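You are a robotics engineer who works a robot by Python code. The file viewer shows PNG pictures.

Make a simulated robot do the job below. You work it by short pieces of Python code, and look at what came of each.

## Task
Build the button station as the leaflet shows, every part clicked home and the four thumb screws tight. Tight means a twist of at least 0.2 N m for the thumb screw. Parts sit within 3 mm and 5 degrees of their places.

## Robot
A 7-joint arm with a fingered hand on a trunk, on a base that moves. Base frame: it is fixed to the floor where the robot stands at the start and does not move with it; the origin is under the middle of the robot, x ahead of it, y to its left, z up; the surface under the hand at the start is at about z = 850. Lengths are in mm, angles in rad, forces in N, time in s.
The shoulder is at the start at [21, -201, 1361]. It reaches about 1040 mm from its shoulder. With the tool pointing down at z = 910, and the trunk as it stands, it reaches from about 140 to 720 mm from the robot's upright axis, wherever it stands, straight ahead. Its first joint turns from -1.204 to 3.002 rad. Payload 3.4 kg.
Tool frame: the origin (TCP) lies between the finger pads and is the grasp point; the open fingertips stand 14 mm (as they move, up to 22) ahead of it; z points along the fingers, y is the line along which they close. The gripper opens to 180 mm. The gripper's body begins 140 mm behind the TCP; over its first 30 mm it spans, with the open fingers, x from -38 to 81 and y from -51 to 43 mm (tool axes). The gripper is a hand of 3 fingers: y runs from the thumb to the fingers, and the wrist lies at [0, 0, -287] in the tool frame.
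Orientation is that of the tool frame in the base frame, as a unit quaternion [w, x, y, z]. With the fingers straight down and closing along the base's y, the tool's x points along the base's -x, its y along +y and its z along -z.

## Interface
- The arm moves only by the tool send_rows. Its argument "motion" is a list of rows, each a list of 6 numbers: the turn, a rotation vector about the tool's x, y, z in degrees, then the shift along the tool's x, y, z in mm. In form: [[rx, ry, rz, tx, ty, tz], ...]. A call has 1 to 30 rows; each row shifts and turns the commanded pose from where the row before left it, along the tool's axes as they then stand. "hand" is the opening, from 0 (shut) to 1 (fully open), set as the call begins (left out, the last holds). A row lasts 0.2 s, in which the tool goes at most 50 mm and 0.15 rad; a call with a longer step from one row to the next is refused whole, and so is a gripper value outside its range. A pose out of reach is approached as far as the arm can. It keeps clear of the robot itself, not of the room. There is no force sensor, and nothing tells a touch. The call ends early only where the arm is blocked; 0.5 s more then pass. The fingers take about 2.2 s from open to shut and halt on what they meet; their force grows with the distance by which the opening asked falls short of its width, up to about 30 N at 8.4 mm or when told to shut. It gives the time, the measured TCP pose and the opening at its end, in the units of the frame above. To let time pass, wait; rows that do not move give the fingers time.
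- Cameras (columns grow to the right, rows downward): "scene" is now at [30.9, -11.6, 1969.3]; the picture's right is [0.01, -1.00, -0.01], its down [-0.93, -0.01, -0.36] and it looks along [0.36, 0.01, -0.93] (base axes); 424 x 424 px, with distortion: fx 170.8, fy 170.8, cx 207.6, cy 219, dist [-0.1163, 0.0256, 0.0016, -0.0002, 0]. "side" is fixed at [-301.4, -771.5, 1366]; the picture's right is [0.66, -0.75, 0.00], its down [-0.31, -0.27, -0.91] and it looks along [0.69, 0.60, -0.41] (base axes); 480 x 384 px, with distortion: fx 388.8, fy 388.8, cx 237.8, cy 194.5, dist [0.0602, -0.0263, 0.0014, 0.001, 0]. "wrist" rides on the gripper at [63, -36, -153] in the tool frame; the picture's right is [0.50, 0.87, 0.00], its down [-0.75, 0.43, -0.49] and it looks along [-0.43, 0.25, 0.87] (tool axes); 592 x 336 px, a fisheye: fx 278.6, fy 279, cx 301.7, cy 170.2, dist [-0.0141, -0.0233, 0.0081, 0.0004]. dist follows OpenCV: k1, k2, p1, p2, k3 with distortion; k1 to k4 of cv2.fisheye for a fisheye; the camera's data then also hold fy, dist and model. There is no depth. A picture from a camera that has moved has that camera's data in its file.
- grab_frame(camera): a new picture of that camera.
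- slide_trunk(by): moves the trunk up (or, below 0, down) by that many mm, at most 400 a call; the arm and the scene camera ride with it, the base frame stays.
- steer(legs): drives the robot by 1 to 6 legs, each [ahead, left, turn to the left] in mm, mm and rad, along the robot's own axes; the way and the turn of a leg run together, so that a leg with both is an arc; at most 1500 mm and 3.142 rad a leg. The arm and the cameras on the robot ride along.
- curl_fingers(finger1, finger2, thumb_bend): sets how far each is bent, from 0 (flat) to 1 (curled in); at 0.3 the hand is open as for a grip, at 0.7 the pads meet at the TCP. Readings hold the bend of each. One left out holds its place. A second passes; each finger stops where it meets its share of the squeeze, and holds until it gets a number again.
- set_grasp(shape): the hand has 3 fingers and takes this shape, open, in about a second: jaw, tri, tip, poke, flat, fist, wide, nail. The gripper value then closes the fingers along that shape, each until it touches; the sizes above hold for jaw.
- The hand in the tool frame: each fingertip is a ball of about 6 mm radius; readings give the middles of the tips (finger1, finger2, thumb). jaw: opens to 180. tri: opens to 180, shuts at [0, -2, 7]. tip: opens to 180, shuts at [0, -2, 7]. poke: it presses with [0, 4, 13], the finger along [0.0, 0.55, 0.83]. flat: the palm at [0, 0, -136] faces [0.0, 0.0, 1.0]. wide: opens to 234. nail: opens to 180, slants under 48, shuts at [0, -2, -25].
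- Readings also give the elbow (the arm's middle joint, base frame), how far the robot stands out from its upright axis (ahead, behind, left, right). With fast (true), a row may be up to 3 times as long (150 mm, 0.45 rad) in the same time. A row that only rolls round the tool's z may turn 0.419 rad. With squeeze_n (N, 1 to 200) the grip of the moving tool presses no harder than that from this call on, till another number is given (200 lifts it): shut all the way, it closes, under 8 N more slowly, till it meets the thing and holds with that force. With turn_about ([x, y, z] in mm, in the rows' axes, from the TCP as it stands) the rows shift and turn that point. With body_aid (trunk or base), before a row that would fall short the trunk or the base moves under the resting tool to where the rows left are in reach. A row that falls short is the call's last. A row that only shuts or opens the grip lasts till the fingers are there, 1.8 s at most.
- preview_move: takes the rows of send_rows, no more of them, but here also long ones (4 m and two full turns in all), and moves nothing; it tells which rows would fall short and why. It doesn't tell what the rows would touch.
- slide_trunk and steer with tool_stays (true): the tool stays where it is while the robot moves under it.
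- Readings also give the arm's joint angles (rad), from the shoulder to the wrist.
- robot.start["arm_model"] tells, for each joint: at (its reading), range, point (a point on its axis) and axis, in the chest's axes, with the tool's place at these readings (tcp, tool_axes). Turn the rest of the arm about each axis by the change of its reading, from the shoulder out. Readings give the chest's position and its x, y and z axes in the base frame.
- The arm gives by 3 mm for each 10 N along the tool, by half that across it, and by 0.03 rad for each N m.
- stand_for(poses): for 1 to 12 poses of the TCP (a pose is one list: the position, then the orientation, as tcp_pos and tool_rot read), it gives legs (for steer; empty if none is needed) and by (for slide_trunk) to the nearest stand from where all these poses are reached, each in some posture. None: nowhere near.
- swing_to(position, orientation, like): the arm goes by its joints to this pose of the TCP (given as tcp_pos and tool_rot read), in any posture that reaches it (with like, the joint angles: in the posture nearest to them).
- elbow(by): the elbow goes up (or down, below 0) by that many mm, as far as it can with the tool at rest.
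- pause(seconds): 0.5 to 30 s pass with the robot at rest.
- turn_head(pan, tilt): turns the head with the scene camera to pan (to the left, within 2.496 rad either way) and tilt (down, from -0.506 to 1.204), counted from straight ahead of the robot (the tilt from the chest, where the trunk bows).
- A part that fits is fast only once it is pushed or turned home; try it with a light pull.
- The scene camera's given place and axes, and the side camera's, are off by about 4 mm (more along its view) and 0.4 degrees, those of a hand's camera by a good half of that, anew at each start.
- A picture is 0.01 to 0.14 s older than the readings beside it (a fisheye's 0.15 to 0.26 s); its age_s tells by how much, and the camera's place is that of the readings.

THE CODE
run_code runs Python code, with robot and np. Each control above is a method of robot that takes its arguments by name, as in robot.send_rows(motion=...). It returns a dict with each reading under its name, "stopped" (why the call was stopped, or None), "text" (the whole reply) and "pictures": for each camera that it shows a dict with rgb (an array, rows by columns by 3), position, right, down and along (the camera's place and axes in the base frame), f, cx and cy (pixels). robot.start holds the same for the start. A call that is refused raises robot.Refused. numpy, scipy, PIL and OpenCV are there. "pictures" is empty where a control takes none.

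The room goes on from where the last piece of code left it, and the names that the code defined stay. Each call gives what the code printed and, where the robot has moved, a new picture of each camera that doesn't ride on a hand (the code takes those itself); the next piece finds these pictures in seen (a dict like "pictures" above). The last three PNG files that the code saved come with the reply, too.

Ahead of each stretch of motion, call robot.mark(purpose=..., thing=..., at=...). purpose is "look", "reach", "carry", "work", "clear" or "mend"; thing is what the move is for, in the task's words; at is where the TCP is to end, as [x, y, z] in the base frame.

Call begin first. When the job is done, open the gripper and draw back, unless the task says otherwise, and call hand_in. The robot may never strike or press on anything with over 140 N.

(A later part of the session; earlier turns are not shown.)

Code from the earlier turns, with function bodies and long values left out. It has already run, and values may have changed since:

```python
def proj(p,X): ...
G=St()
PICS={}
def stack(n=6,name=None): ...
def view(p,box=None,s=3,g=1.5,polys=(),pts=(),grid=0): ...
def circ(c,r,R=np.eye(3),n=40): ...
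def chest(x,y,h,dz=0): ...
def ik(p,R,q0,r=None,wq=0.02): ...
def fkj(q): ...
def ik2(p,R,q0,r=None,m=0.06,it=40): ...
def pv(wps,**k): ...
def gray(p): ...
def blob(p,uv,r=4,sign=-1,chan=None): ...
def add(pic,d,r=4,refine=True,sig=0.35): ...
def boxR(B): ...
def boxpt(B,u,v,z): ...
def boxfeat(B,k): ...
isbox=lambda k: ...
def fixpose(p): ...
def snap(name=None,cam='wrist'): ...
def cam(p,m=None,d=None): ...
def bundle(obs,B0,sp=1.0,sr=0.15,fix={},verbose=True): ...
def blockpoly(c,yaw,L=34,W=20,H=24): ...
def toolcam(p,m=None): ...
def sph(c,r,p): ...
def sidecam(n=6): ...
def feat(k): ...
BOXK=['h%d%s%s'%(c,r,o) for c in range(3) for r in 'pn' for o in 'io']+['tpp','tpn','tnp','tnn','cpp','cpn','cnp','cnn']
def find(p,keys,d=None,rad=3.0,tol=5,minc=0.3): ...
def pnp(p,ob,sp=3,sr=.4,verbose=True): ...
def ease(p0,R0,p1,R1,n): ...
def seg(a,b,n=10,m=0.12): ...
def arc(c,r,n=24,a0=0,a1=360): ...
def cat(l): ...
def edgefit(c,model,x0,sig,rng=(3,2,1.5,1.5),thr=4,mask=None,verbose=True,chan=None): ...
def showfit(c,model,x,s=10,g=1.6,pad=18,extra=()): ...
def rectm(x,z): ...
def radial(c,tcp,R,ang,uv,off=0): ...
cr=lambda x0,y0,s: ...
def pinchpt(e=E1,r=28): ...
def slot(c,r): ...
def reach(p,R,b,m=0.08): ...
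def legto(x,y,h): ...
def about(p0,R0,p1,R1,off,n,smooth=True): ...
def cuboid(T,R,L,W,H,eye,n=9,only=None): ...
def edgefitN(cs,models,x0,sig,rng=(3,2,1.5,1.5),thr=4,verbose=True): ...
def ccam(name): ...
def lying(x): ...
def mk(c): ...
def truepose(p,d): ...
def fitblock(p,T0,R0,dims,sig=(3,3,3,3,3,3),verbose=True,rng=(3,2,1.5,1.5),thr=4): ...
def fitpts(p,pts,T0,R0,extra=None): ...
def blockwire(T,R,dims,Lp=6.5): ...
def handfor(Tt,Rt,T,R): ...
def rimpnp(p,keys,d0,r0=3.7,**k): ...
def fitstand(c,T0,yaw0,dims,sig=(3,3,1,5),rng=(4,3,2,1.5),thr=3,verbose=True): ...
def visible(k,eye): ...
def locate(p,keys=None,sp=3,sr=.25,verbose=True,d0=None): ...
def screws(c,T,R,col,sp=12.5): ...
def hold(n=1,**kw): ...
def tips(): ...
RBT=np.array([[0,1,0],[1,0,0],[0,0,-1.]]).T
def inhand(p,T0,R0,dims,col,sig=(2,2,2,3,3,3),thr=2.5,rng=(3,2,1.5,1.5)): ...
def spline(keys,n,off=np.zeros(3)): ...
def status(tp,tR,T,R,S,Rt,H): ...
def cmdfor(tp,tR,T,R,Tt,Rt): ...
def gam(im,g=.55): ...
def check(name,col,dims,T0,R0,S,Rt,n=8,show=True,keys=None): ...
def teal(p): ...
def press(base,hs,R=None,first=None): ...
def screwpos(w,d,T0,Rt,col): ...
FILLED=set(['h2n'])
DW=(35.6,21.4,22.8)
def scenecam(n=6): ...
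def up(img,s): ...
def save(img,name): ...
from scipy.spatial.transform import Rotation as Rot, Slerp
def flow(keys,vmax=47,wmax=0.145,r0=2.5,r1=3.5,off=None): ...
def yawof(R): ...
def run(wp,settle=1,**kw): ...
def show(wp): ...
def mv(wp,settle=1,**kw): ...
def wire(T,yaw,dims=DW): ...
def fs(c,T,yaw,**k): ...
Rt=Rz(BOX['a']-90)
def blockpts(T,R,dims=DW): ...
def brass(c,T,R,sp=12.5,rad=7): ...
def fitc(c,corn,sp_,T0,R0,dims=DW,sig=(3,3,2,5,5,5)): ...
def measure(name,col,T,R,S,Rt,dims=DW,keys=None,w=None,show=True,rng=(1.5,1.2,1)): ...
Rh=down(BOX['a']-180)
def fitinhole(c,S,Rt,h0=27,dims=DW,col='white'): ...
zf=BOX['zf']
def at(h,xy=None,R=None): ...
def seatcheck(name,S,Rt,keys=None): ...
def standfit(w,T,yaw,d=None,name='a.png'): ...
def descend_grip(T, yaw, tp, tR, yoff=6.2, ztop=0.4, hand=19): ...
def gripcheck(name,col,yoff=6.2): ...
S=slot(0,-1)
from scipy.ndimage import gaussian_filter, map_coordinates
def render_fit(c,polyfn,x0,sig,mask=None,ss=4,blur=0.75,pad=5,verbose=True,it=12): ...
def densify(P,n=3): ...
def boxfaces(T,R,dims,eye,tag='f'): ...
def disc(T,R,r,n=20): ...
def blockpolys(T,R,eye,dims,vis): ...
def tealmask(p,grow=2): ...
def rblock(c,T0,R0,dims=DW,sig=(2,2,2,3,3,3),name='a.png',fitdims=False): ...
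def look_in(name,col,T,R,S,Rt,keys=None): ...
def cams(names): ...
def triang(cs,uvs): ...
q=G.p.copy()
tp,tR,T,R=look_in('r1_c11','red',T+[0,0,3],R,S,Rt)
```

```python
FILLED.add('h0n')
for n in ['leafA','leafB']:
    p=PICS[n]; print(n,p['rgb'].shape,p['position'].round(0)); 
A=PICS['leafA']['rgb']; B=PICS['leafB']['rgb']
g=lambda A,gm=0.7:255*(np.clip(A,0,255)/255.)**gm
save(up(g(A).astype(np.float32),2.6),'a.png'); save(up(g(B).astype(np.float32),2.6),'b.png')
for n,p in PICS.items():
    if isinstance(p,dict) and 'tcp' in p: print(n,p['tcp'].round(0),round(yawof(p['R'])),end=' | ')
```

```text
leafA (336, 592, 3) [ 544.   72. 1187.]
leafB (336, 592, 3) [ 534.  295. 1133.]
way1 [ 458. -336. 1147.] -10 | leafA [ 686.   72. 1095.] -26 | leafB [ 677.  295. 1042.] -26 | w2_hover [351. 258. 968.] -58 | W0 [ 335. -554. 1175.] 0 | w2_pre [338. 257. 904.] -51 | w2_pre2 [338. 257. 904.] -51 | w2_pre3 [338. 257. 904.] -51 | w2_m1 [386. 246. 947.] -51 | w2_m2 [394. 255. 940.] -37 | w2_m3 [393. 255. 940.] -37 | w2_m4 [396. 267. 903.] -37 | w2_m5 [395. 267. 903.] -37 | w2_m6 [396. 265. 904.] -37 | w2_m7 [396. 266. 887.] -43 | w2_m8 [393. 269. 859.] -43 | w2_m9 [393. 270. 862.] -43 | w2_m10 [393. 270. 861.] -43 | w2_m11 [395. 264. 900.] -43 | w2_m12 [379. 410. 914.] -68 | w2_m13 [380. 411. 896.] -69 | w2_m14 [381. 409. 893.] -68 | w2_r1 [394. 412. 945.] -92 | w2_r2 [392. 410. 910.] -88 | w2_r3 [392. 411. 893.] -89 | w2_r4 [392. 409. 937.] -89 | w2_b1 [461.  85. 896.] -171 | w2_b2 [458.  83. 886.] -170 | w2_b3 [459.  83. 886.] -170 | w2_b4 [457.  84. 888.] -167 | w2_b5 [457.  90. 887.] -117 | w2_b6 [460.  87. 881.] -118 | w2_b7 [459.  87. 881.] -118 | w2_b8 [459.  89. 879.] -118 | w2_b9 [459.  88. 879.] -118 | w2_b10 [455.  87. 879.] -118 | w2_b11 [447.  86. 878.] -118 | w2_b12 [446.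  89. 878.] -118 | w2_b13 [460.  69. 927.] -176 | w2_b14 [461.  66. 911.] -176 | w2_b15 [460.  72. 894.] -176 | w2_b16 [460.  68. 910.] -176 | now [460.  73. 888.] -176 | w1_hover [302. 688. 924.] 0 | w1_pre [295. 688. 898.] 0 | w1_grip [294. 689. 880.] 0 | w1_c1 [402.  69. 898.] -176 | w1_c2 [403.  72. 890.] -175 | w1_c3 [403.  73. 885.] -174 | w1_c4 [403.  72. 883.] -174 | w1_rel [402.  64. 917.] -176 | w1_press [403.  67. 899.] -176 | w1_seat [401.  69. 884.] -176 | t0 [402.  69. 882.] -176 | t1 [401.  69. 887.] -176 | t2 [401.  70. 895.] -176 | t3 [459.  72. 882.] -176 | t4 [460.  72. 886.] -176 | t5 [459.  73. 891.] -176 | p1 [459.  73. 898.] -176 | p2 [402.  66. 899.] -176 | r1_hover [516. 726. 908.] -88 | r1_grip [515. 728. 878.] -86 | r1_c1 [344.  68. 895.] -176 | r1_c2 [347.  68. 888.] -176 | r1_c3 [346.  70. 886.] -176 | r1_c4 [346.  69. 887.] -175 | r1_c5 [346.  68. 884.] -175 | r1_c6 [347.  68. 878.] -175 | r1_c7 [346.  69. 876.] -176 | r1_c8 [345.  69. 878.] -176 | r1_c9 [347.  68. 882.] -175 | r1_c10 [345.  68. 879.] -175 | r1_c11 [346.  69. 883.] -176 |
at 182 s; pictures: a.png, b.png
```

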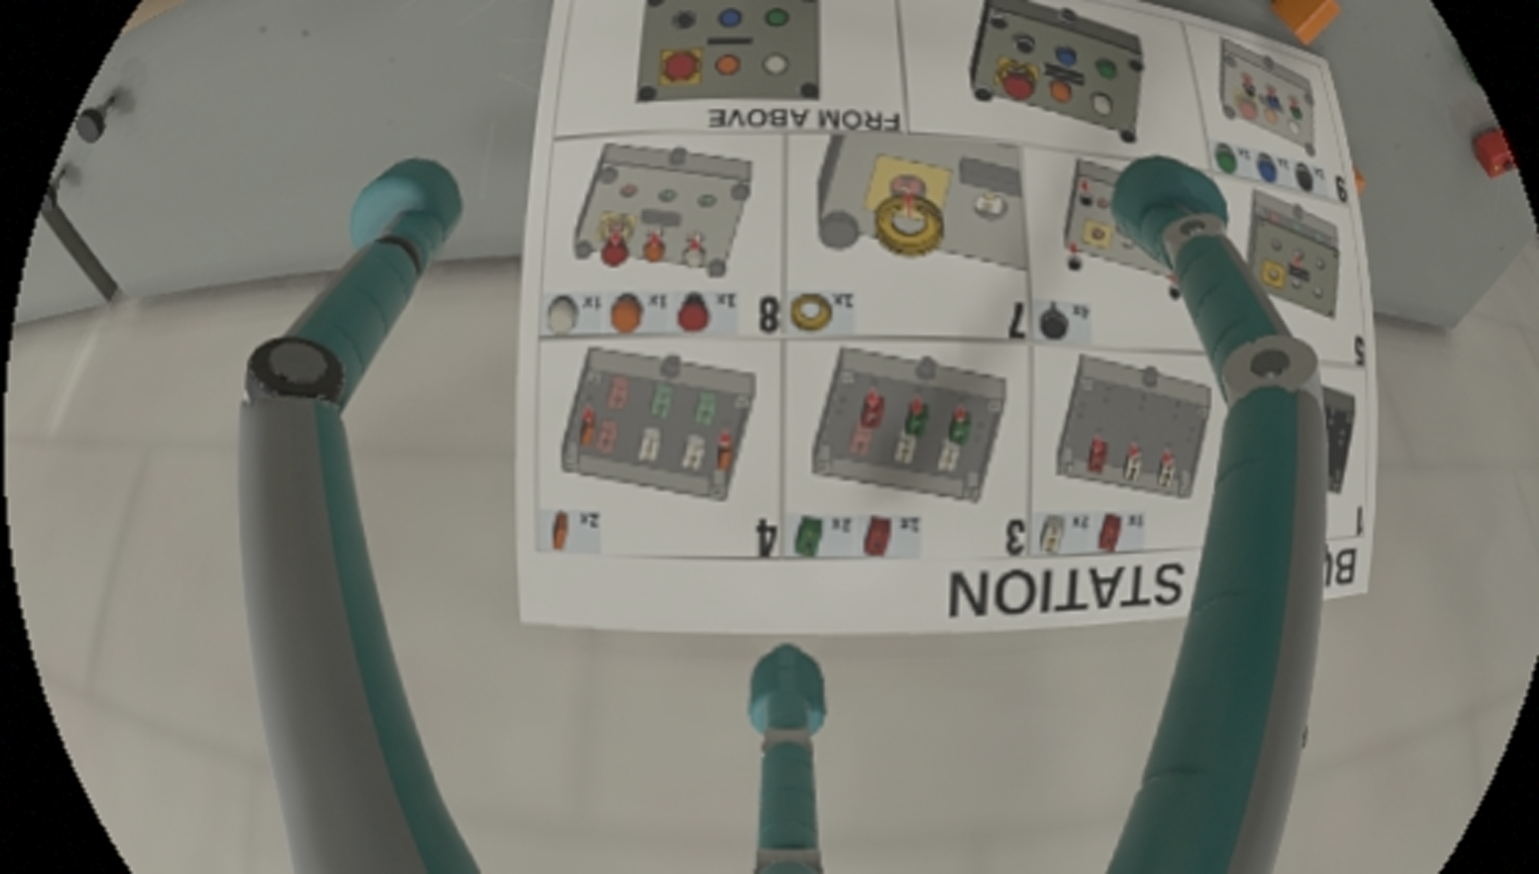

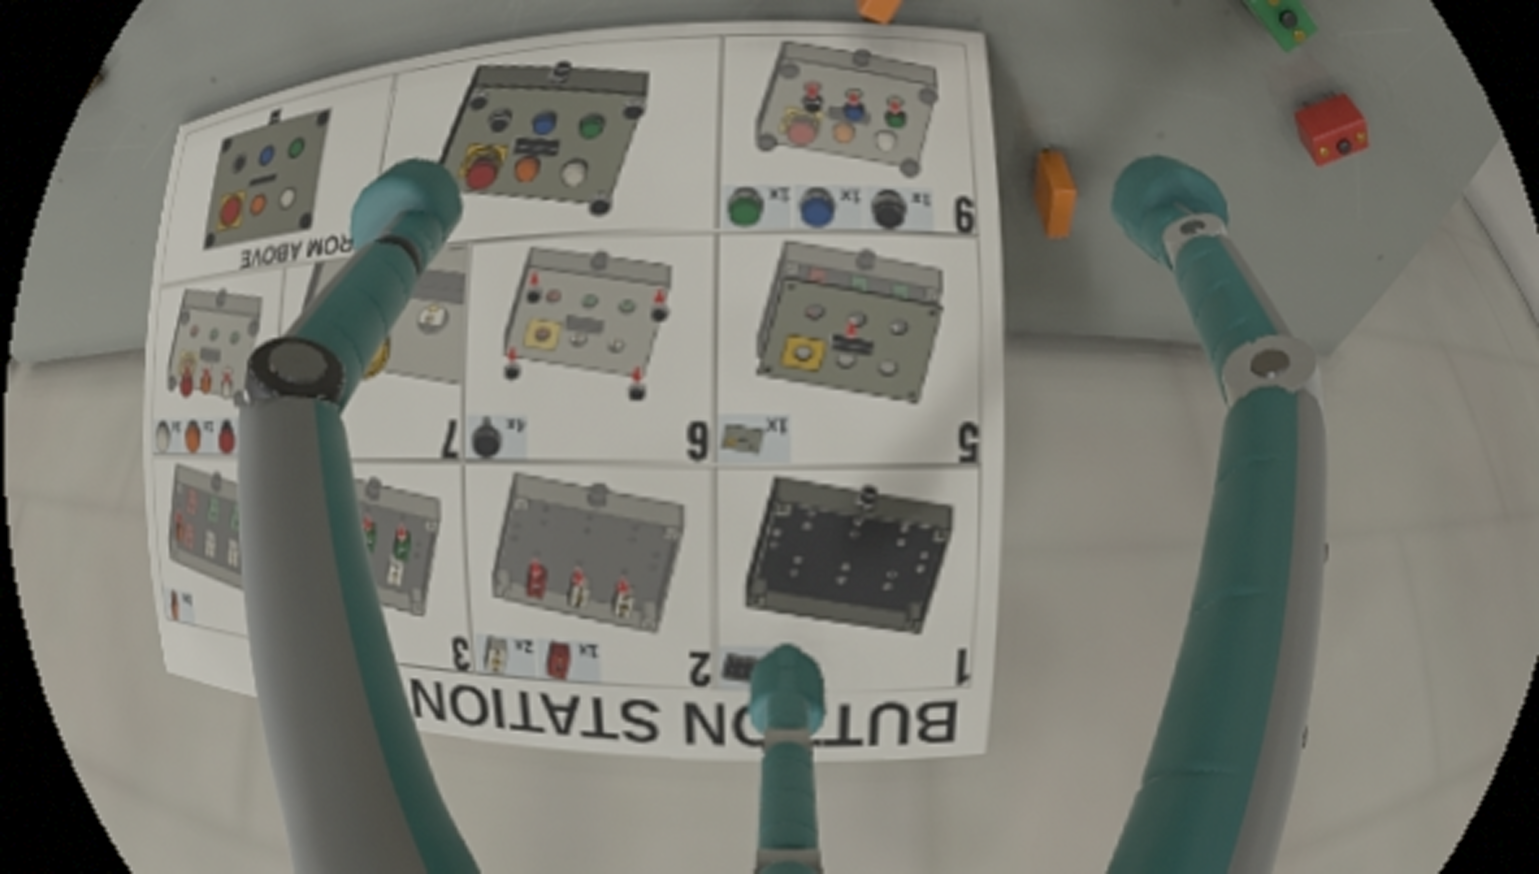

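```python
def holesize(c,X,r=6.0,s=8):
    n=int(2*r*s); g_=np.linspace(-r,r,n); xx,yy=np.meshgrid(g_,g_)
    uv=proj(c,np.stack([X[0]+xx.ravel(),X[1]+yy.ravel(),np.full(xx.size,X[2])],1))
    I=map_coordinates(c['rgb'].astype(float).mean(-1),[uv[:,1],uv[:,0]],order=1).reshape(n,n); rr=np.hypot(xx,yy)
    bg=np.median(I[(rr>4.8)&(rr<6)]); fg=np.median(I[rr<1.8]); m=np.clip((bg-I)/(bg-fg),0,1); m=(m>0.5)*(rr<5.0)
    A=m.sum()*(g_[1]-g_[0])**2
    return 2*np.sqrt(A/np.pi),np.array([(m*xx).sum(),(m*yy).sum()])/m.sum(),bg,fg,np.std(I[(rr>4.8)&(rr<6)])
old=set(FILLED); FILLED.clear(); FILLED.add('h2n')
for n in ['w2_b1','w2_b4','w2_b5','w2_b13','w2_b14','w2_b16','now','w1_c1','w1_rel']:
    if n.startswith('w1'): FILLED.add('h1n')
    c=cams([n])[0]; s=''
    for k in BOXK[:16]:
        X=feat(k); X=X[0] if isinstance(X,tuple) else X
        uv=proj(c,X)[0]
        if not(10<uv[0]<580 and 8<uv[1]<328): continue
        D,o,bg,fg,sd_=holesize(c,X)
        if fg<0.35*bg and sd_<0.15*bg: s+=' %s %.1f(%.1f,%.1f)'%(k,D,*o)
    print(n,s)
FILLED.clear(); FILLED.update(old)
ims=[]
for n in ['w2_m2','w2_m4','w2_m6','w2_m7','w2_m9','w2_m11']:
    ims.append(up(g(PICS[n]['rgb'][70:220,230:390]).astype(np.float32),3.2))
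save(np.vstack([np.hstack(ims[:3]),np.hstack(ims[3:])]),'a.png')
```

```text
w2_b1  h0ni 6.4(-0.3,0.0) h0no 6.8(-0.3,0.0) h1ni 7.0(-0.1,-0.0) h1no 6.0(-0.8,0.6) tpp 7.5(0.1,0.2) tnn 6.4(-0.1,-0.2)
w2_b4  h0ni 6.7(-0.2,-0.1) h1ni 7.2(-0.4,0.0) tpp 7.5(0.1,0.0) tnn 5.7(-0.2,0.0)
w2_b5  h0pi 7.2(-0.1,0.0) h0po 7.5(-0.1,-0.0) h1pi 7.6(-0.1,0.1) h1po 7.5(-0.1,-0.0) h1no 7.4(-0.2,0.1) h2pi 7.2(0.1,0.1) h2po 7.2(0.1,-0.2) tnp 7.2(-0.1,-0.2) tnn 7.1(-0.2,0.1)
w2_b13  h0ni 6.8(-0.2,-0.3) h0no 6.8(-0.4,0.2) h1pi 6.3(0.3,0.3) h1po 7.0(-0.2,-0.1) h1no 6.3(-0.2,0.4) h2pi 7.4(0.1,0.2) h2po 7.3(-0.2,-0.1) tpp 7.4(0.2,-0.0) tnn 6.7(0.1,0.4)
w2_b14  h0pi 6.3(-0.0,0.1) h0ni 6.9(-0.2,-0.0) h0no 6.8(-0.2,0.4) h1ni 7.1(-0.1,0.0) h1no 7.0(-0.1,0.1) h2pi 7.2(0.0,0.0) h2po 7.2(-0.2,-0.1) tpp 7.7(0.2,0.1) tpn 7.6(0.3,0.2) tnp 6.6(-0.2,-0.3)
w2_b16  h0pi 6.5(-0.2,0.1) h0ni 6.5(0.0,0.1) h0no 6.9(-0.2,0.1) h1ni 7.2(-0.1,0.0) h1no 7.1(-0.1,0.2) h2pi 7.3(-0.1,0.0) h2po 7.1(-0.2,-0.0) tpp 7.5(0.1,0.0) tpn 7.6(0.3,0.2) tnp 6.2(-0.2,-0.6) tnn 6.3(-0.3,-0.3)
now  h0ni 6.8(-0.2,-0.1) h0no 6.6(-0.1,0.2) h1ni 7.1(-0.2,-0.1) h2pi 7.5(-0.1,0.1) h2po 7.0(-0.0,-0.1) tpp 7.6(0.1,0.1) tpn 7.7(0.2,0.2) tnp 6.2(0.5,-0.1) tnn 7.0(-0.3,0.1)
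w1_c1  h0ni 7.1(-0.3,-0.0) h1pi 7.5(-0.1,0.0) h1po 7.0(0.0,-0.2) h2pi 7.7(0.1,0.1) h2po 7.3(0.0,-0.2) tnp 6.3(0.1,0.1)
w1_rel  h0ni 7.2(-0.1,-0.0) h0no 7.0(-0.3,0.2) h1pi 7.4(-0.1,0.0) h1po 7.3(-0.0,-0.1) h2pi 7.4(-0.0,-0.1) tnp 6.9(-0.2,-0.2) tnn 6.5(0.1,0.1)
at 182 s; pictures: a.png
```

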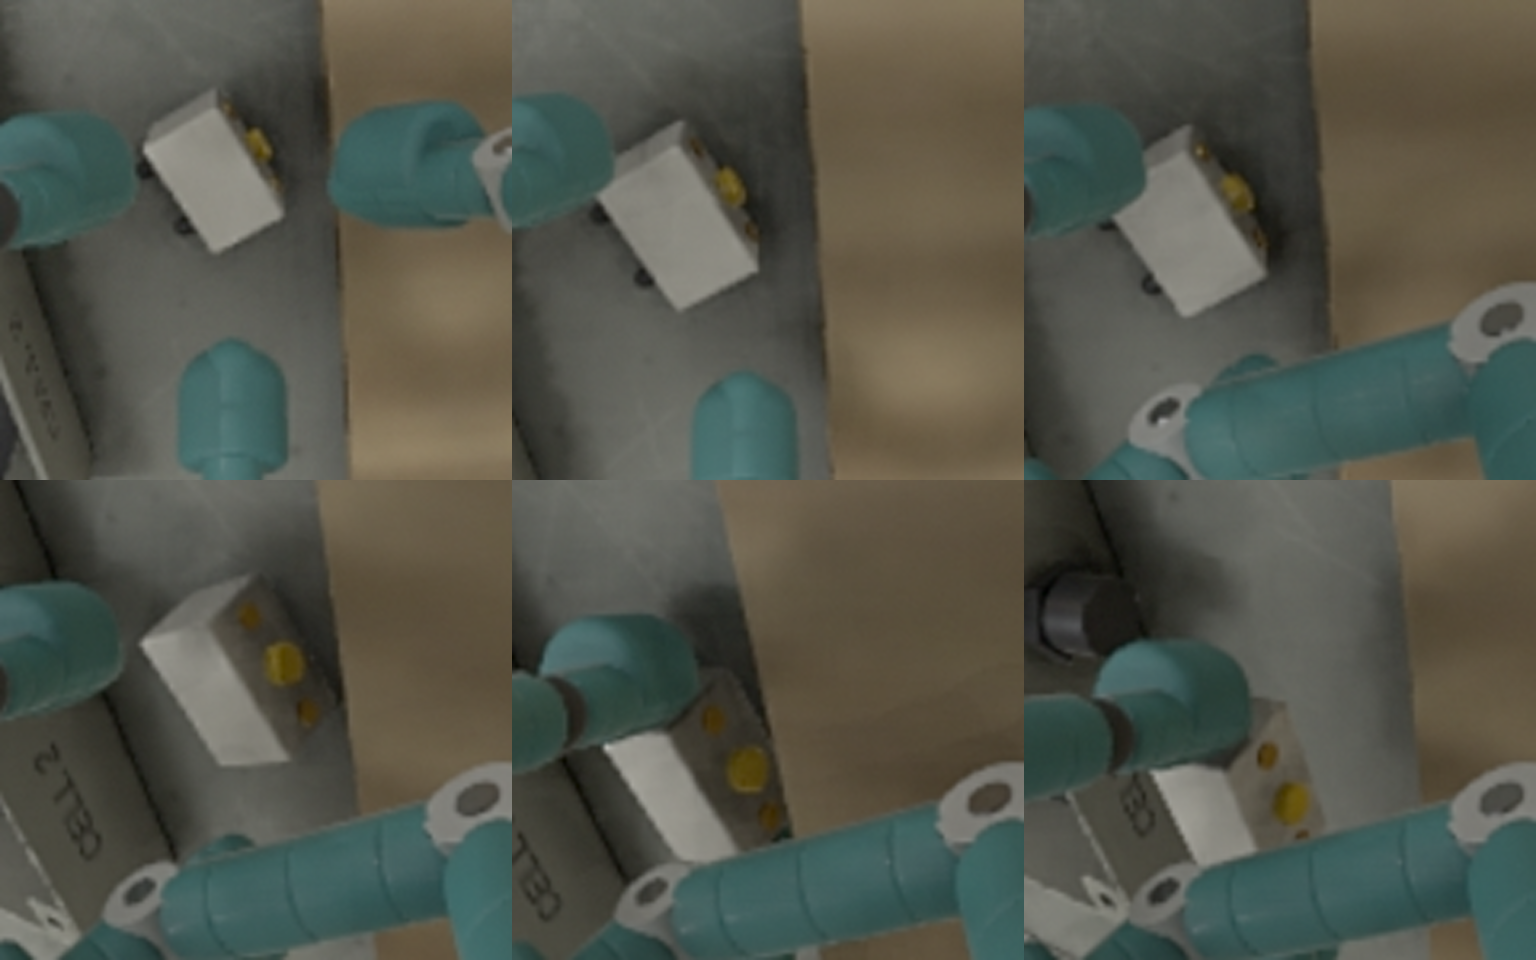

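```python
S=slot(1,-1); g2=(S-6.8*Rh[:,1])[:2]+[0.5,0.2]
robot.mark(purpose='mend',thing='second white block',at=[float(g2[0]),float(g2[1]),zf+19])
hold(1,hand=33/180)
mv(flow([(G.p,G.R),at(36,G.p[:2]),at(44,G.p[:2]+[10,0.7],Rh),at(44,g2-[8,0.5],Rh),at(32,g2,Rh),at(17.5,g2,Rh)],vmax=25,r0=1,r1=2.5),settle=0)
hold(1,hand=19/180,squeeze_n=7); tips()
tp,tR,T,R=look_in('w1_d0','white',np.array([-0.5,6.8,-2.5]),RBT,S,Rt); print(tp[2]-zf)
```

```text
t 184.5 stop None tcp [402.2  70.4 879.8] err [-0.33  0.12  0.49] rot err deg [ 0.34  0.13 -0.61] w 33.9 q [ 0.55  1.52 -1.16  2.31  1.09 -1.17  2.63]
t 185.5 w 26.2 tips [[16.8, 9.5, 8.1], [-14.9, 6.8, 5.7], [0.1, -17.2, 6.1]]
loc d [ 0.58  0.12  2.01  0.11 -0.1  -0.25] sd [0.08 0.08 0.17 0.15 0.1  0.04] n 7 med 0.15 []
fit [-0.16  0.07  0.16 -0.29  0.69  0.26] sd [0.16 0.11 0.39 0.53 0.42 0.28] n 47 med|e| 0.15
screws: scale 0.9885 T [ 0.4   6.47 -4.16] yaw -0.53
T [-0.21  6.84 -2.43] rot [-0.3   0.62  0.89] pins mid [-0.37  6.52 26.87]
pic-cmd [-0.69 -0.06  2.26]
pins - holes [-0.68  0.56 -7.84] tilt [0.94 0.35 0.02] top above floor 22.15
h, lean [22.5  0.6 -0.5] top-S [-0.3  0.2 22.5] res [ 0.  -0.2  0.1  0.2 -1.4  0.1 -0.1]
19.76396796479503
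at 186 s; pictures: scene, side, a.png
```

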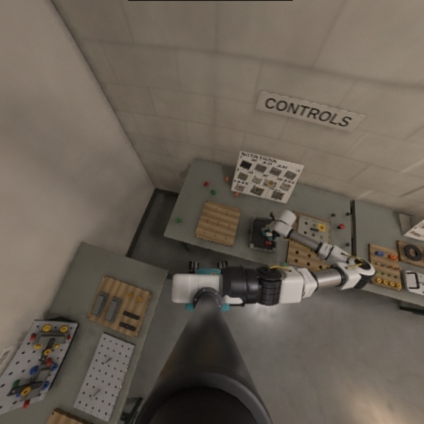

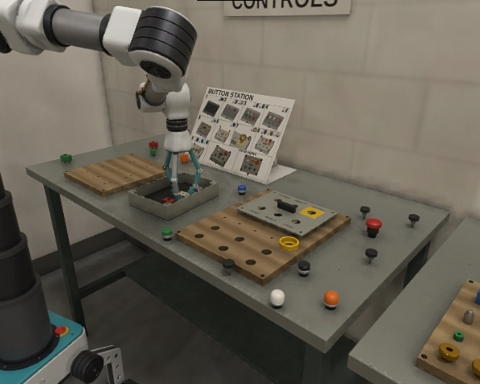

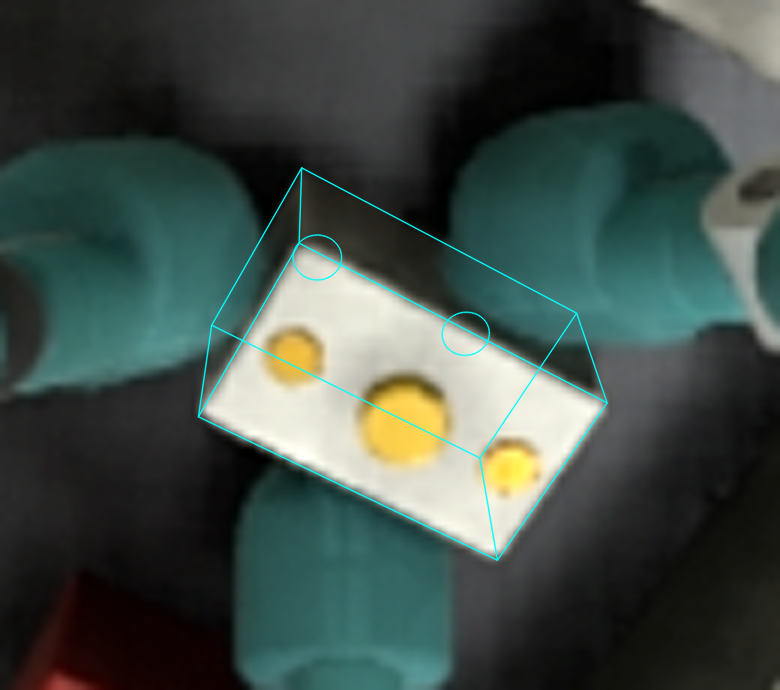

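```python
q=G.p.copy()
mv([(q+[0,0,2.5],G.R),(q+[0,0,5.5],G.R),(q+[0,0,8.5],G.R)],settle=2); tips()
tp,tR,T,R=look_in('w1_d1','white',T+[0,0,2],R,S,Rt); print(tp[2]-zf)
```

```text
t 186.7 stop None tcp [402.3  72.3 885.5] err [-0.23  2.02 -2.31] rot err deg [ 0.34  0.13 -0.5 ] w 24.5 q [ 0.56  1.52 -1.15  2.32  1.1  -1.18  2.63]
t 186.7 w 24.5 tips [[16.5, 7.7, 7.1], [-15.1, 6.9, 5.9], [0.0, -16.3, 6.5]]
loc d [ 0.6   0.2   2.92  0.05 -0.16 -0.28] sd [0.09 0.09 0.2  0.16 0.12 0.05] n 7 med 0.24 []
fit [-1.26  0.92  3.09  0.04 -0.23  0.12] sd [0.18 0.13 0.41 0.58 0.41 0.36] n 36 med|e| 0.11
screws: scale 0.9882 T [0.09 7.36 1.13] yaw 0.03
T [-0.48  7.8   2.97] rot [-0.26  0.59  0.54] pins mid [-0.61  7.5  32.27]
pic-cmd [-0.56  0.79 -0.91]
pins - holes [-0.8   0.47 -7.92] tilt [ 0.94  0.42 -0.27] top above floor 22.07
h, lean [22.5  1.  -0.4] top-S [-0.4  0.1 22.5] res [ 0.4 -0.4 -0.2  0.5 -1.4  0.1 -0.1]
25.091747367530047
at 187 s; pictures: scene, side, a.png
```

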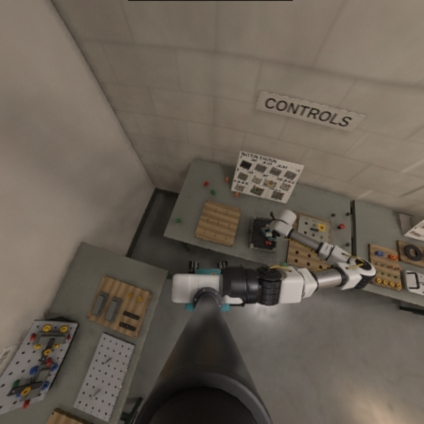

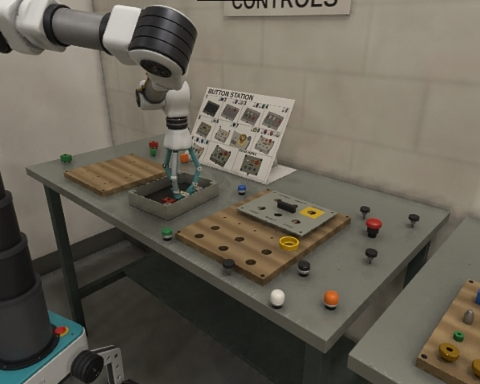

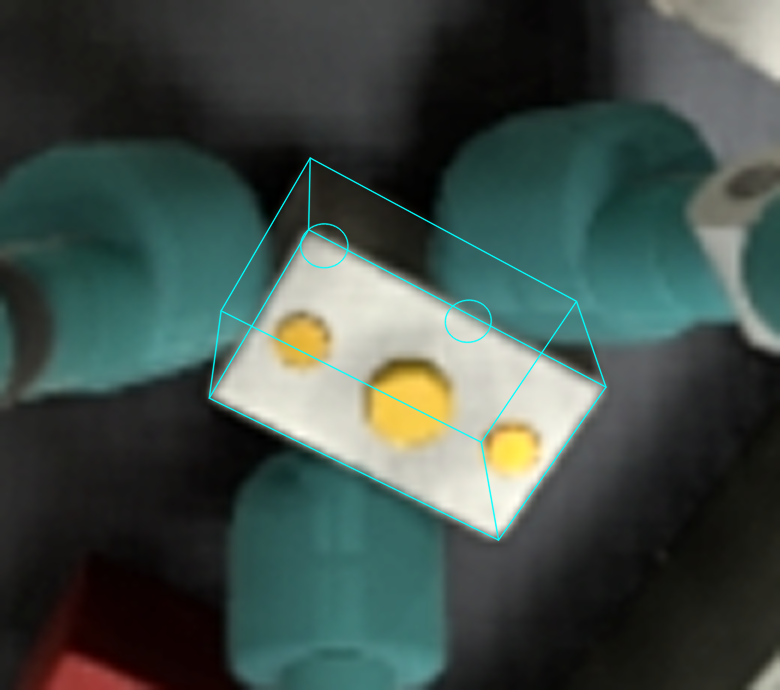

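```python
q=G.p.copy()
mv([(q+[0,0,-5],G.R),(q+[0,0,-10],G.R)],settle=0)
hold(1,squeeze_n=14); tips()
q=G.p.copy()
mv([(q+[0,0,3.5],G.R),(q+[0,0,7],G.R),(q+[0,0,10.5],G.R)],settle=2); tips()
tp,tR,T,R=look_in('w1_d2','white',T+[0,0,-2],R,S,Rt); print(tp[2]-zf)
```

```text
t 187.7 stop None tcp [403.5  71.2 881.9] err [0.97 0.92 4.09] rot err deg [ 0.12 -0.11 -0.73] w 26.5 q [ 0.55  1.51 -1.15  2.31  1.1  -1.17  2.63]
t 188.2 w 26.7 tips [[13.6, 7.4, 7.1], [-14.2, 7.0, 5.4], [-0.1, -14.0, 5.1]]
t 189.3 stop None tcp [402.4  72.  884.8] err [-0.13  1.72 -3.51] rot err deg [ 0.34  0.13 -0.5 ] w 26.1 q [ 0.55  1.52 -1.15  2.32  1.11 -1.17  2.63]
t 189.3 w 26.1 tips [[15.5, 8.5, 5.6], [-13.6, 8.1, 6.2], [-0.1, -14.0, 5.1]]
loc d [-0.56  0.97  0.16  0.16 -0.07 -0.35] sd [0.09 0.09 0.17 0.16 0.1  0.04] n 7 med 0.11 []
fit [-0.25  0.24  0.66 -0.3   2.35 -0.73] sd [0.18 0.15 0.45 0.44 0.46 0.32] n 34 med|e| 0.12
screws: scale 0.9823 T [-0.38  8.35 -1.09] yaw -0.15
T [-1.3   9.04  1.64] rot [-0.58  3.01  0.41] pins mid [-1.6  7.5 30.9]
pic-cmd [ 0.29  0.84 -2.47]
pins - holes [-0.96  0.56 -7.64] tilt [ 3.48  0.91 -0.47] top above floor 22.3
h, lean [23.6  0.2  2. ] top-S [-0.  -0.8 23.6] res [-0.2 -0.   0.3  0.  -1.1  0.   0.5]
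24.026239903640658
at 189 s; pictures: scene, side, a.png
```

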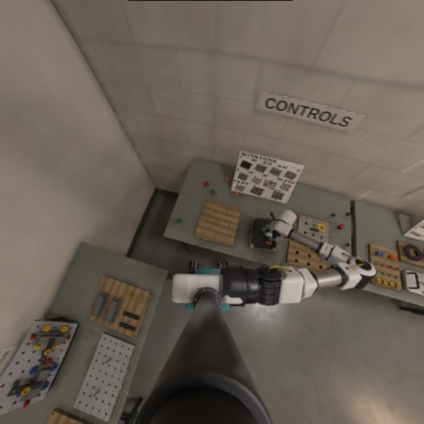

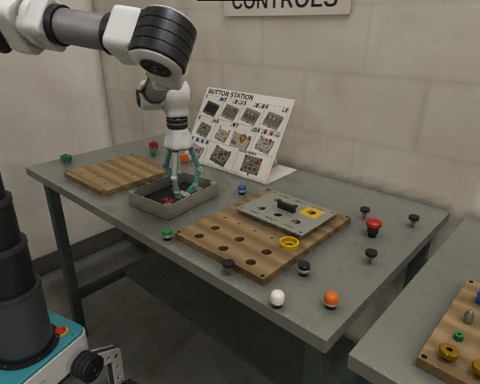

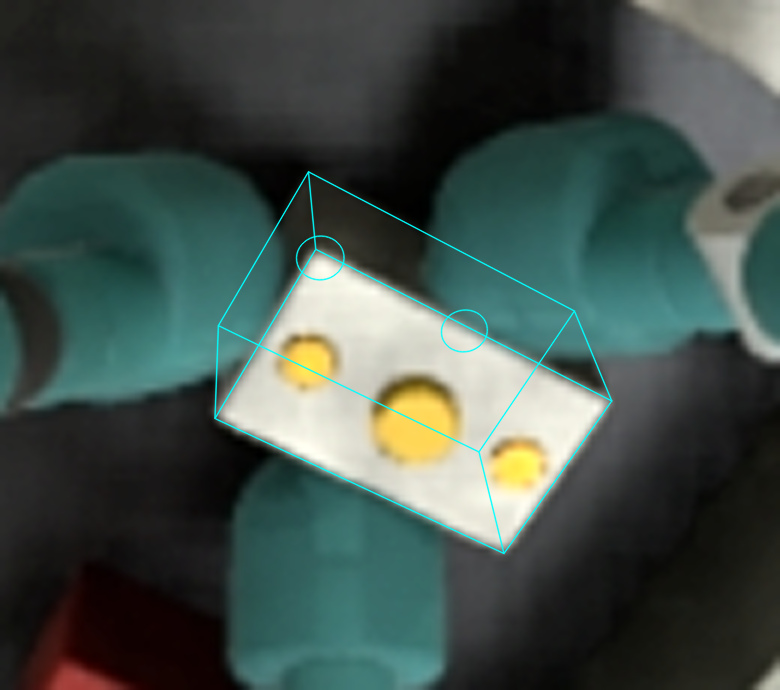

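```python
q=G.p.copy()
mv([(q+[0,0,1.5],G.R),(q+[0,0,3],G.R)],settle=2); tips()
tp,tR,T,R=look_in('w1_d3','white',T,R,S,Rt); print(tp[2]-zf)
```

```text
t 190.2 stop None tcp [402.7  70.3 886.5] err [ 0.17  0.02 -4.81] rot err deg [ 0.45  0.13 -0.61] w 24.8 q [ 0.55  1.53 -1.15  2.32  1.11 -1.18  2.63]
t 190.2 w 24.8 tips [[15.5, 9.1, 7.1], [-13.5, 9.6, 5.9], [0.2, -12.9, 4.9]]
loc d [-0.81 -2.05  2.02  0.18 -0.16 -0.34] sd [0.1  0.1  0.18 0.16 0.1  0.05] n 7 med 0.14 []
fit [-0.19  0.07  0.54  0.92  4.08 -1.32] sd [0.19 0.13 0.43 0.4  0.41 0.29] n 33 med|e| 0.1
screws: scale 0.9877 T [-0.53 10.43  0.86] yaw -0.18
T [-1.1  10.71  2.73] rot [0.25 7.71 0.89] pins mid [-1.01  6.78 31.77]
pic-cmd [ 0.29 -0.16 -2.68]
pins - holes [-0.36  0.37 -5.69] tilt [8.21 0.3  0.01] top above floor 24.0
h, lean [25.7 -0.2  7.9] top-S [ 0.4 -3.5 25.4] res [-0.3 -0.1  0.3  0.1 -0.6 -0.   2. ]
26.8248131755887
at 190 s; pictures: scene, side, a.png
```

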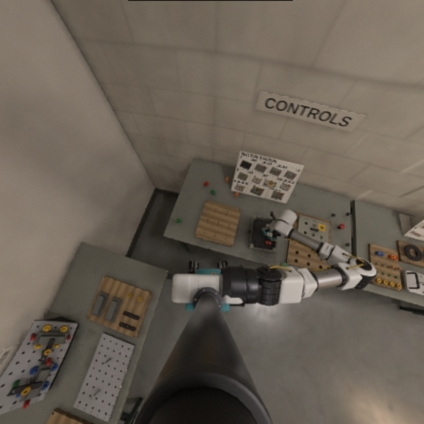

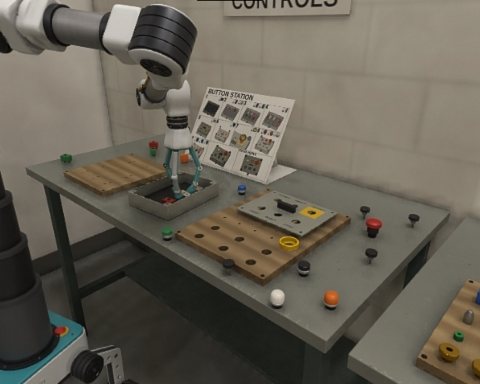

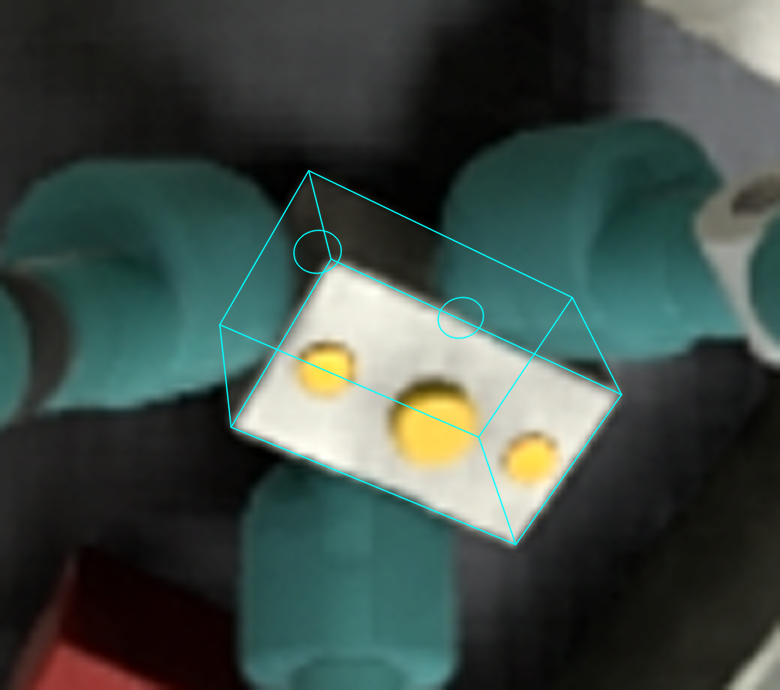

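```python
q=G.p.copy(); yv=-G.R[:,1]
mv([(q+2*yv+[0,0,0],G.R),(q+3.5*yv+[0,0,1],G.R)],settle=2); tips()
tp,tR,T,R=look_in('w1_d4','white',T,R,S,Rt); print(tp[2]-zf)
```

```text
t 191.1 stop None tcp [402.4  74.2 892.2] err [ 0.11  0.43 -0.11] rot err deg [ 0.34  0.01 -0.61] w 24.8 q [ 0.56  1.52 -1.14  2.33  1.11 -1.19  2.64]
t 191.1 w 24.8 tips [[15.0, 9.5, 5.8], [-14.2, 8.3, 6.1], [0.1, -15.2, 6.1]]
loc d [ 1.19 -0.89 -0.    0.26 -0.38 -0.23] sd [0.09 0.11 0.18 0.16 0.11 0.05] n 8 med 0.13 [('cnp', [-1.0, 0.0])]
fit [-0.25  0.48  0.88 -0.75 -3.92  0.24] sd [0.23 0.15 0.6  0.41 0.73 0.41] n 41 med|e| 0.11
screws: scale 0.9802 T [-0.63  9.62 -0.36] yaw 1.02
T [-1.57 10.57  2.72] rot [-0.6   2.69 -0.28] pins mid [-1.88  9.19 31.98]
pic-cmd [0.18 0.13 1.39]
pins - holes [-1.28  1.63 -0.87] tilt [ 3.14  0.55 -1.1 ] top above floor 29.08
h, lean [28.   3.2  0.2] top-S [-1.5 -0.2 28. ] res [ 1.8 -1.1 -1.4  1.4  0.   0.4  0.1]
31.893618826190163
at 191 s; pictures: scene, side, a.png
```

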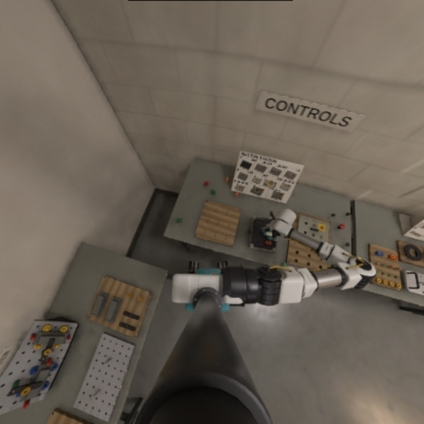

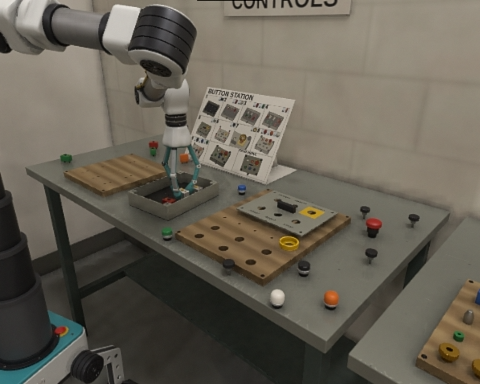

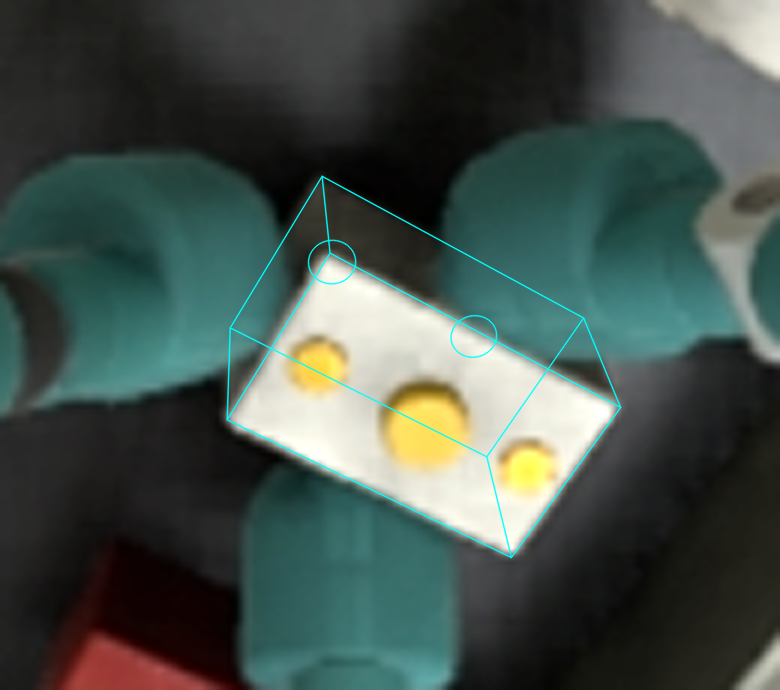

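```python
q=G.p.copy()
mv([(q+[0,0,3],G.R),(q+[0,0,6],G.R),(q+[0,0,4],G.R)],settle=2); tips()
w=stack(12,'w1_d5'); tc=toolcam(w)
T,R,x,e=fitc(tc,{},brass(tc,T,R),T,RBT@Rot.from_rotvec([0,3,0],degrees=True).as_matrix(),DW,sig=(2,2,0.7,0.7,1.5,3)); print(T,x)
tp,tR,T,R=look_in('w1_d5','white',T,R,S,Rt); print(tp[2]-zf)
Ta,Ra=rblock(tc,T,R,name='b.png'); status(tp,tR,Ta,Ra,S,Rt,DW[2])
tc0=toolcam(PICS['w1_d0']); Tb,Rb=rblock(tc0,np.array([-0.21,6.84,-2.43]),RBT,name=None); w0=PICS['w1_d0']; status(*truepose(w0,locate(w0,keys=BOXK,verbose=False)),Tb,Rb,S,Rt,DW[2])
```

```text
t 192.2 stop None tcp [400.8  73.8 896.6] err [-1.49  0.03  0.29] rot err deg [ 0.34  0.13 -0.5 ] w 24.7 q [ 0.56  1.53 -1.13  2.34  1.12 -1.2   2.64]
t 192.2 w 24.7 tips [[15.0, 9.5, 5.8], [-14.2, 8.3, 6.1], [0.1, -15.2, 6.1]]
[-1.15  9.95  2.38] [ 0.42 -0.61 -0.34  0.   -1.41  1.05]
loc d [-0.42 -0.79  1.98  0.41 -0.13 -0.22] sd [0.1  0.15 0.2  0.21 0.1  0.05] n 8 med 0.18 []
fit [ 0.26 -0.16 -0.58 -0.2   1.03  0.23] sd [0.19 0.14 0.46 0.45 0.5  0.31] n 39 med|e| 0.13
screws: scale 0.9834 T [ 0.07  9.1  -1.05] yaw -0.71
T [-0.76  9.71  1.51] rot [-0.18  2.36  1.4 ] pins mid [-0.87  8.51 30.78]
pic-cmd [-0.42  0.04  2.13]
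pins - holes [-1.14  2.35  5.06] tilt [2.97 0.48 0.55] top above floor 35.02
h, lean [33.   2.9 -0.4] top-S [-1.7  0.1 33. ] res [ 2.  -1.3 -1.7  1.5  1.3  0.4 -0.1]
36.63156045512619
rfit [-0.07  0.03  0.23 -0.74  0.41 -0.5 ] sd [0.09 0.07 0.18 0.3  0.38 0.21] it 11
pins - holes [-1.61  2.5   4.84] tilt [3.33 1.27 0.07] top above floor 34.78
rfit [ 0.06  0.04  0.13 -0.8   0.8   0.25] sd [0.12 0.08 0.27 0.32 0.5  0.22] it 11
pins - holes [-0.89  0.6  -7.97] tilt [ 1.09  0.86 -0.61] top above floor 22.02
at 192 s; pictures: scene, side, a.png, b.png
```

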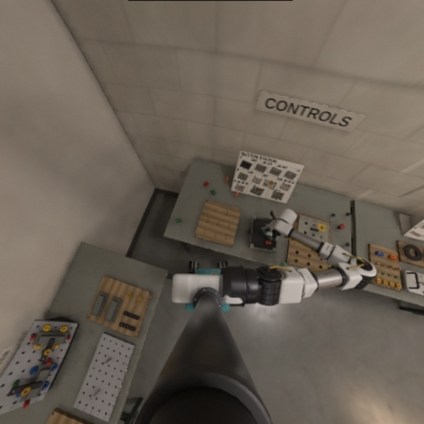

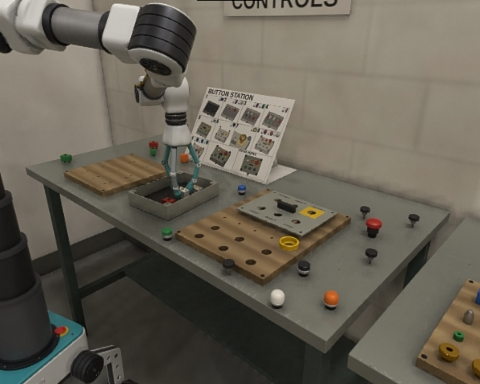

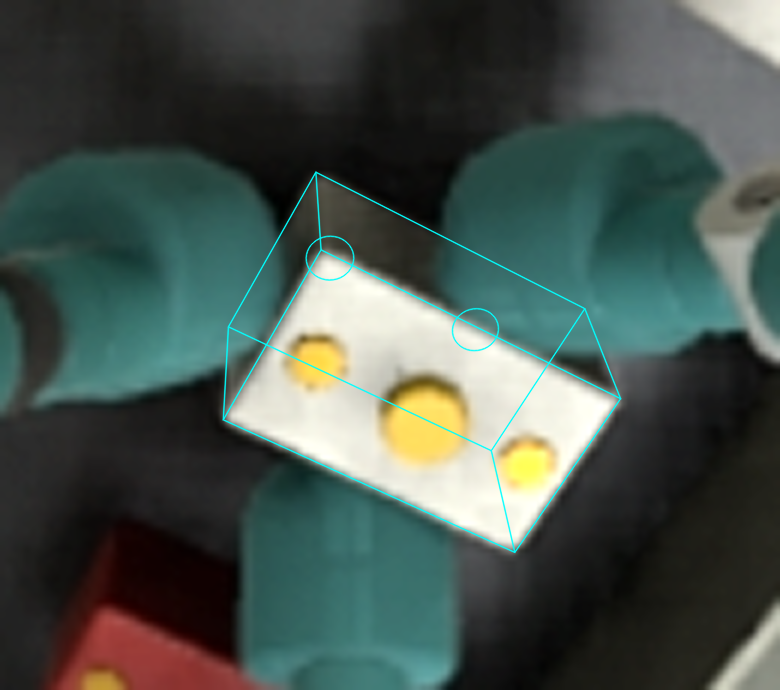

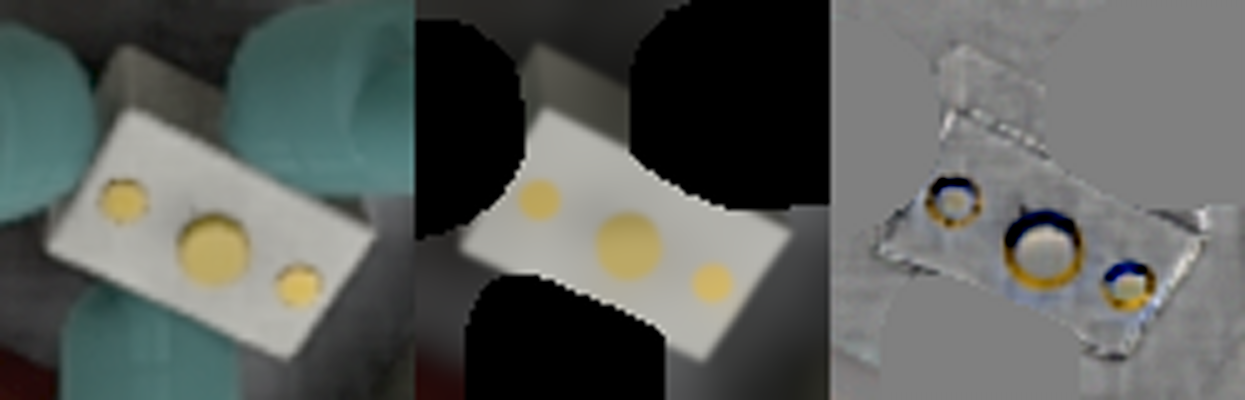

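```python
def worldpose(name,T,R):
    w=PICS[name]; tp,tR=truepose(w,locate(w,keys=BOXK,verbose=False)); return tp+tR@T,tR@R
Tref,Rref=worldpose('w1_d0',np.array([-0.21,6.84,-2.43]),RBT@Rot.from_rotvec([-0.3,0.62,0.89],degrees=True).as_matrix())
REF={'white':(Tref-S,Rref)}
Tr_,Rr_=worldpose('r1_c8',np.array([-3.32,9.77,-1.24]),RBT@Rot.from_rotvec([4.37,4.56,-0.23],degrees=True).as_matrix()); REF['red']=(Tr_-slot(0,-1),Rr_)
print(REF)
def rel(tp,tR,T,R,S,ref):
    Tw=tp+tR@T; Rw=tR@R; pin=Tw+Rw@[0,0,-29]-(S+ref[0]+ref[1]@[0,0,-29])
    print('REL pins',pin.round(2),'tilt',Rot.from_matrix(Rw@ref[1].T).as_rotvec(degrees=True).round(2),'load z',round((tp-G.p)[2],2)); return pin
cp,cR=cmdfor(tp,tR,T,R,S+REF['white'][0]+[0,0,8],REF['white'][1])
mv([(cp+[0,0,3],cR),(cp+[0,0,1.5],cR),(cp,cR)],settle=2,squeeze_n=8); tips()
tp,tR,T,R=look_in('w1_d6','white',T,R,S,Rt); rel(tp,tR,T,R,S,REF['white'])
```

```text
{'white': (array([-0.5 ,  0.07, 22.15]), array([[ 0.07,  1.  ,  0.01],
       [-1.  ,  0.07, -0.02],
       [-0.02, -0.  ,  1.  ]])), 'red': (array([-1.3 , -0.98, 20.53]), array([[ 0.07,  1.  ,  0.  ],
       [-1.  ,  0.07, -0.02],
       [-0.02,  0.  ,  1.  ]]))}
t 193.3 stop None tcp [402.2  73.7 890.1] err [-0.55  0.6  -1.  ] rot err deg [ 0.32  0.06 -0.44] w 25.2 q [ 0.56  1.5  -1.14  2.33  1.08 -1.24  2.67]
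t 193.3 w 25.2 tips [[16.1, 8.2, 6.9], [-15.1, 7.6, 6.4], [-0.2, -14.9, 5.7]]
loc d [ 1.75 -0.85  1.84  0.23 -0.27 -0.22] sd [0.1  0.11 0.2  0.17 0.12 0.05] n 8 med 0.25 []
fit [-0.09  0.17  0.28 -0.05 -0.14  0.24] sd [0.16 0.12 0.39 0.39 0.39 0.3 ] n 44 med|e| 0.13
screws: scale 0.9837 T [ 0.04  8.99 -1.04] yaw -0.3
T [-0.77  9.66  1.48] rot [-0.23  1.91  0.89] pins mid [-0.9   8.69 30.76]
pic-cmd [-0.54  0.81  1.66]
pins - holes [-0.73  1.04 -0.26] tilt [ 0.31  0.26 -0.32] top above floor 29.74
h, lean [29.7  1.1 -1.9] top-S [-0.7  0.9 29.6] res [ 0.5 -0.3 -0.4  0.3  0.4  0.1 -0.5]
REL pins [-0.05  0.5   7.58] tilt [-0.63 -0.09 -0.35] load z 1.66
at 193 s; pictures: scene, side, a.png
```

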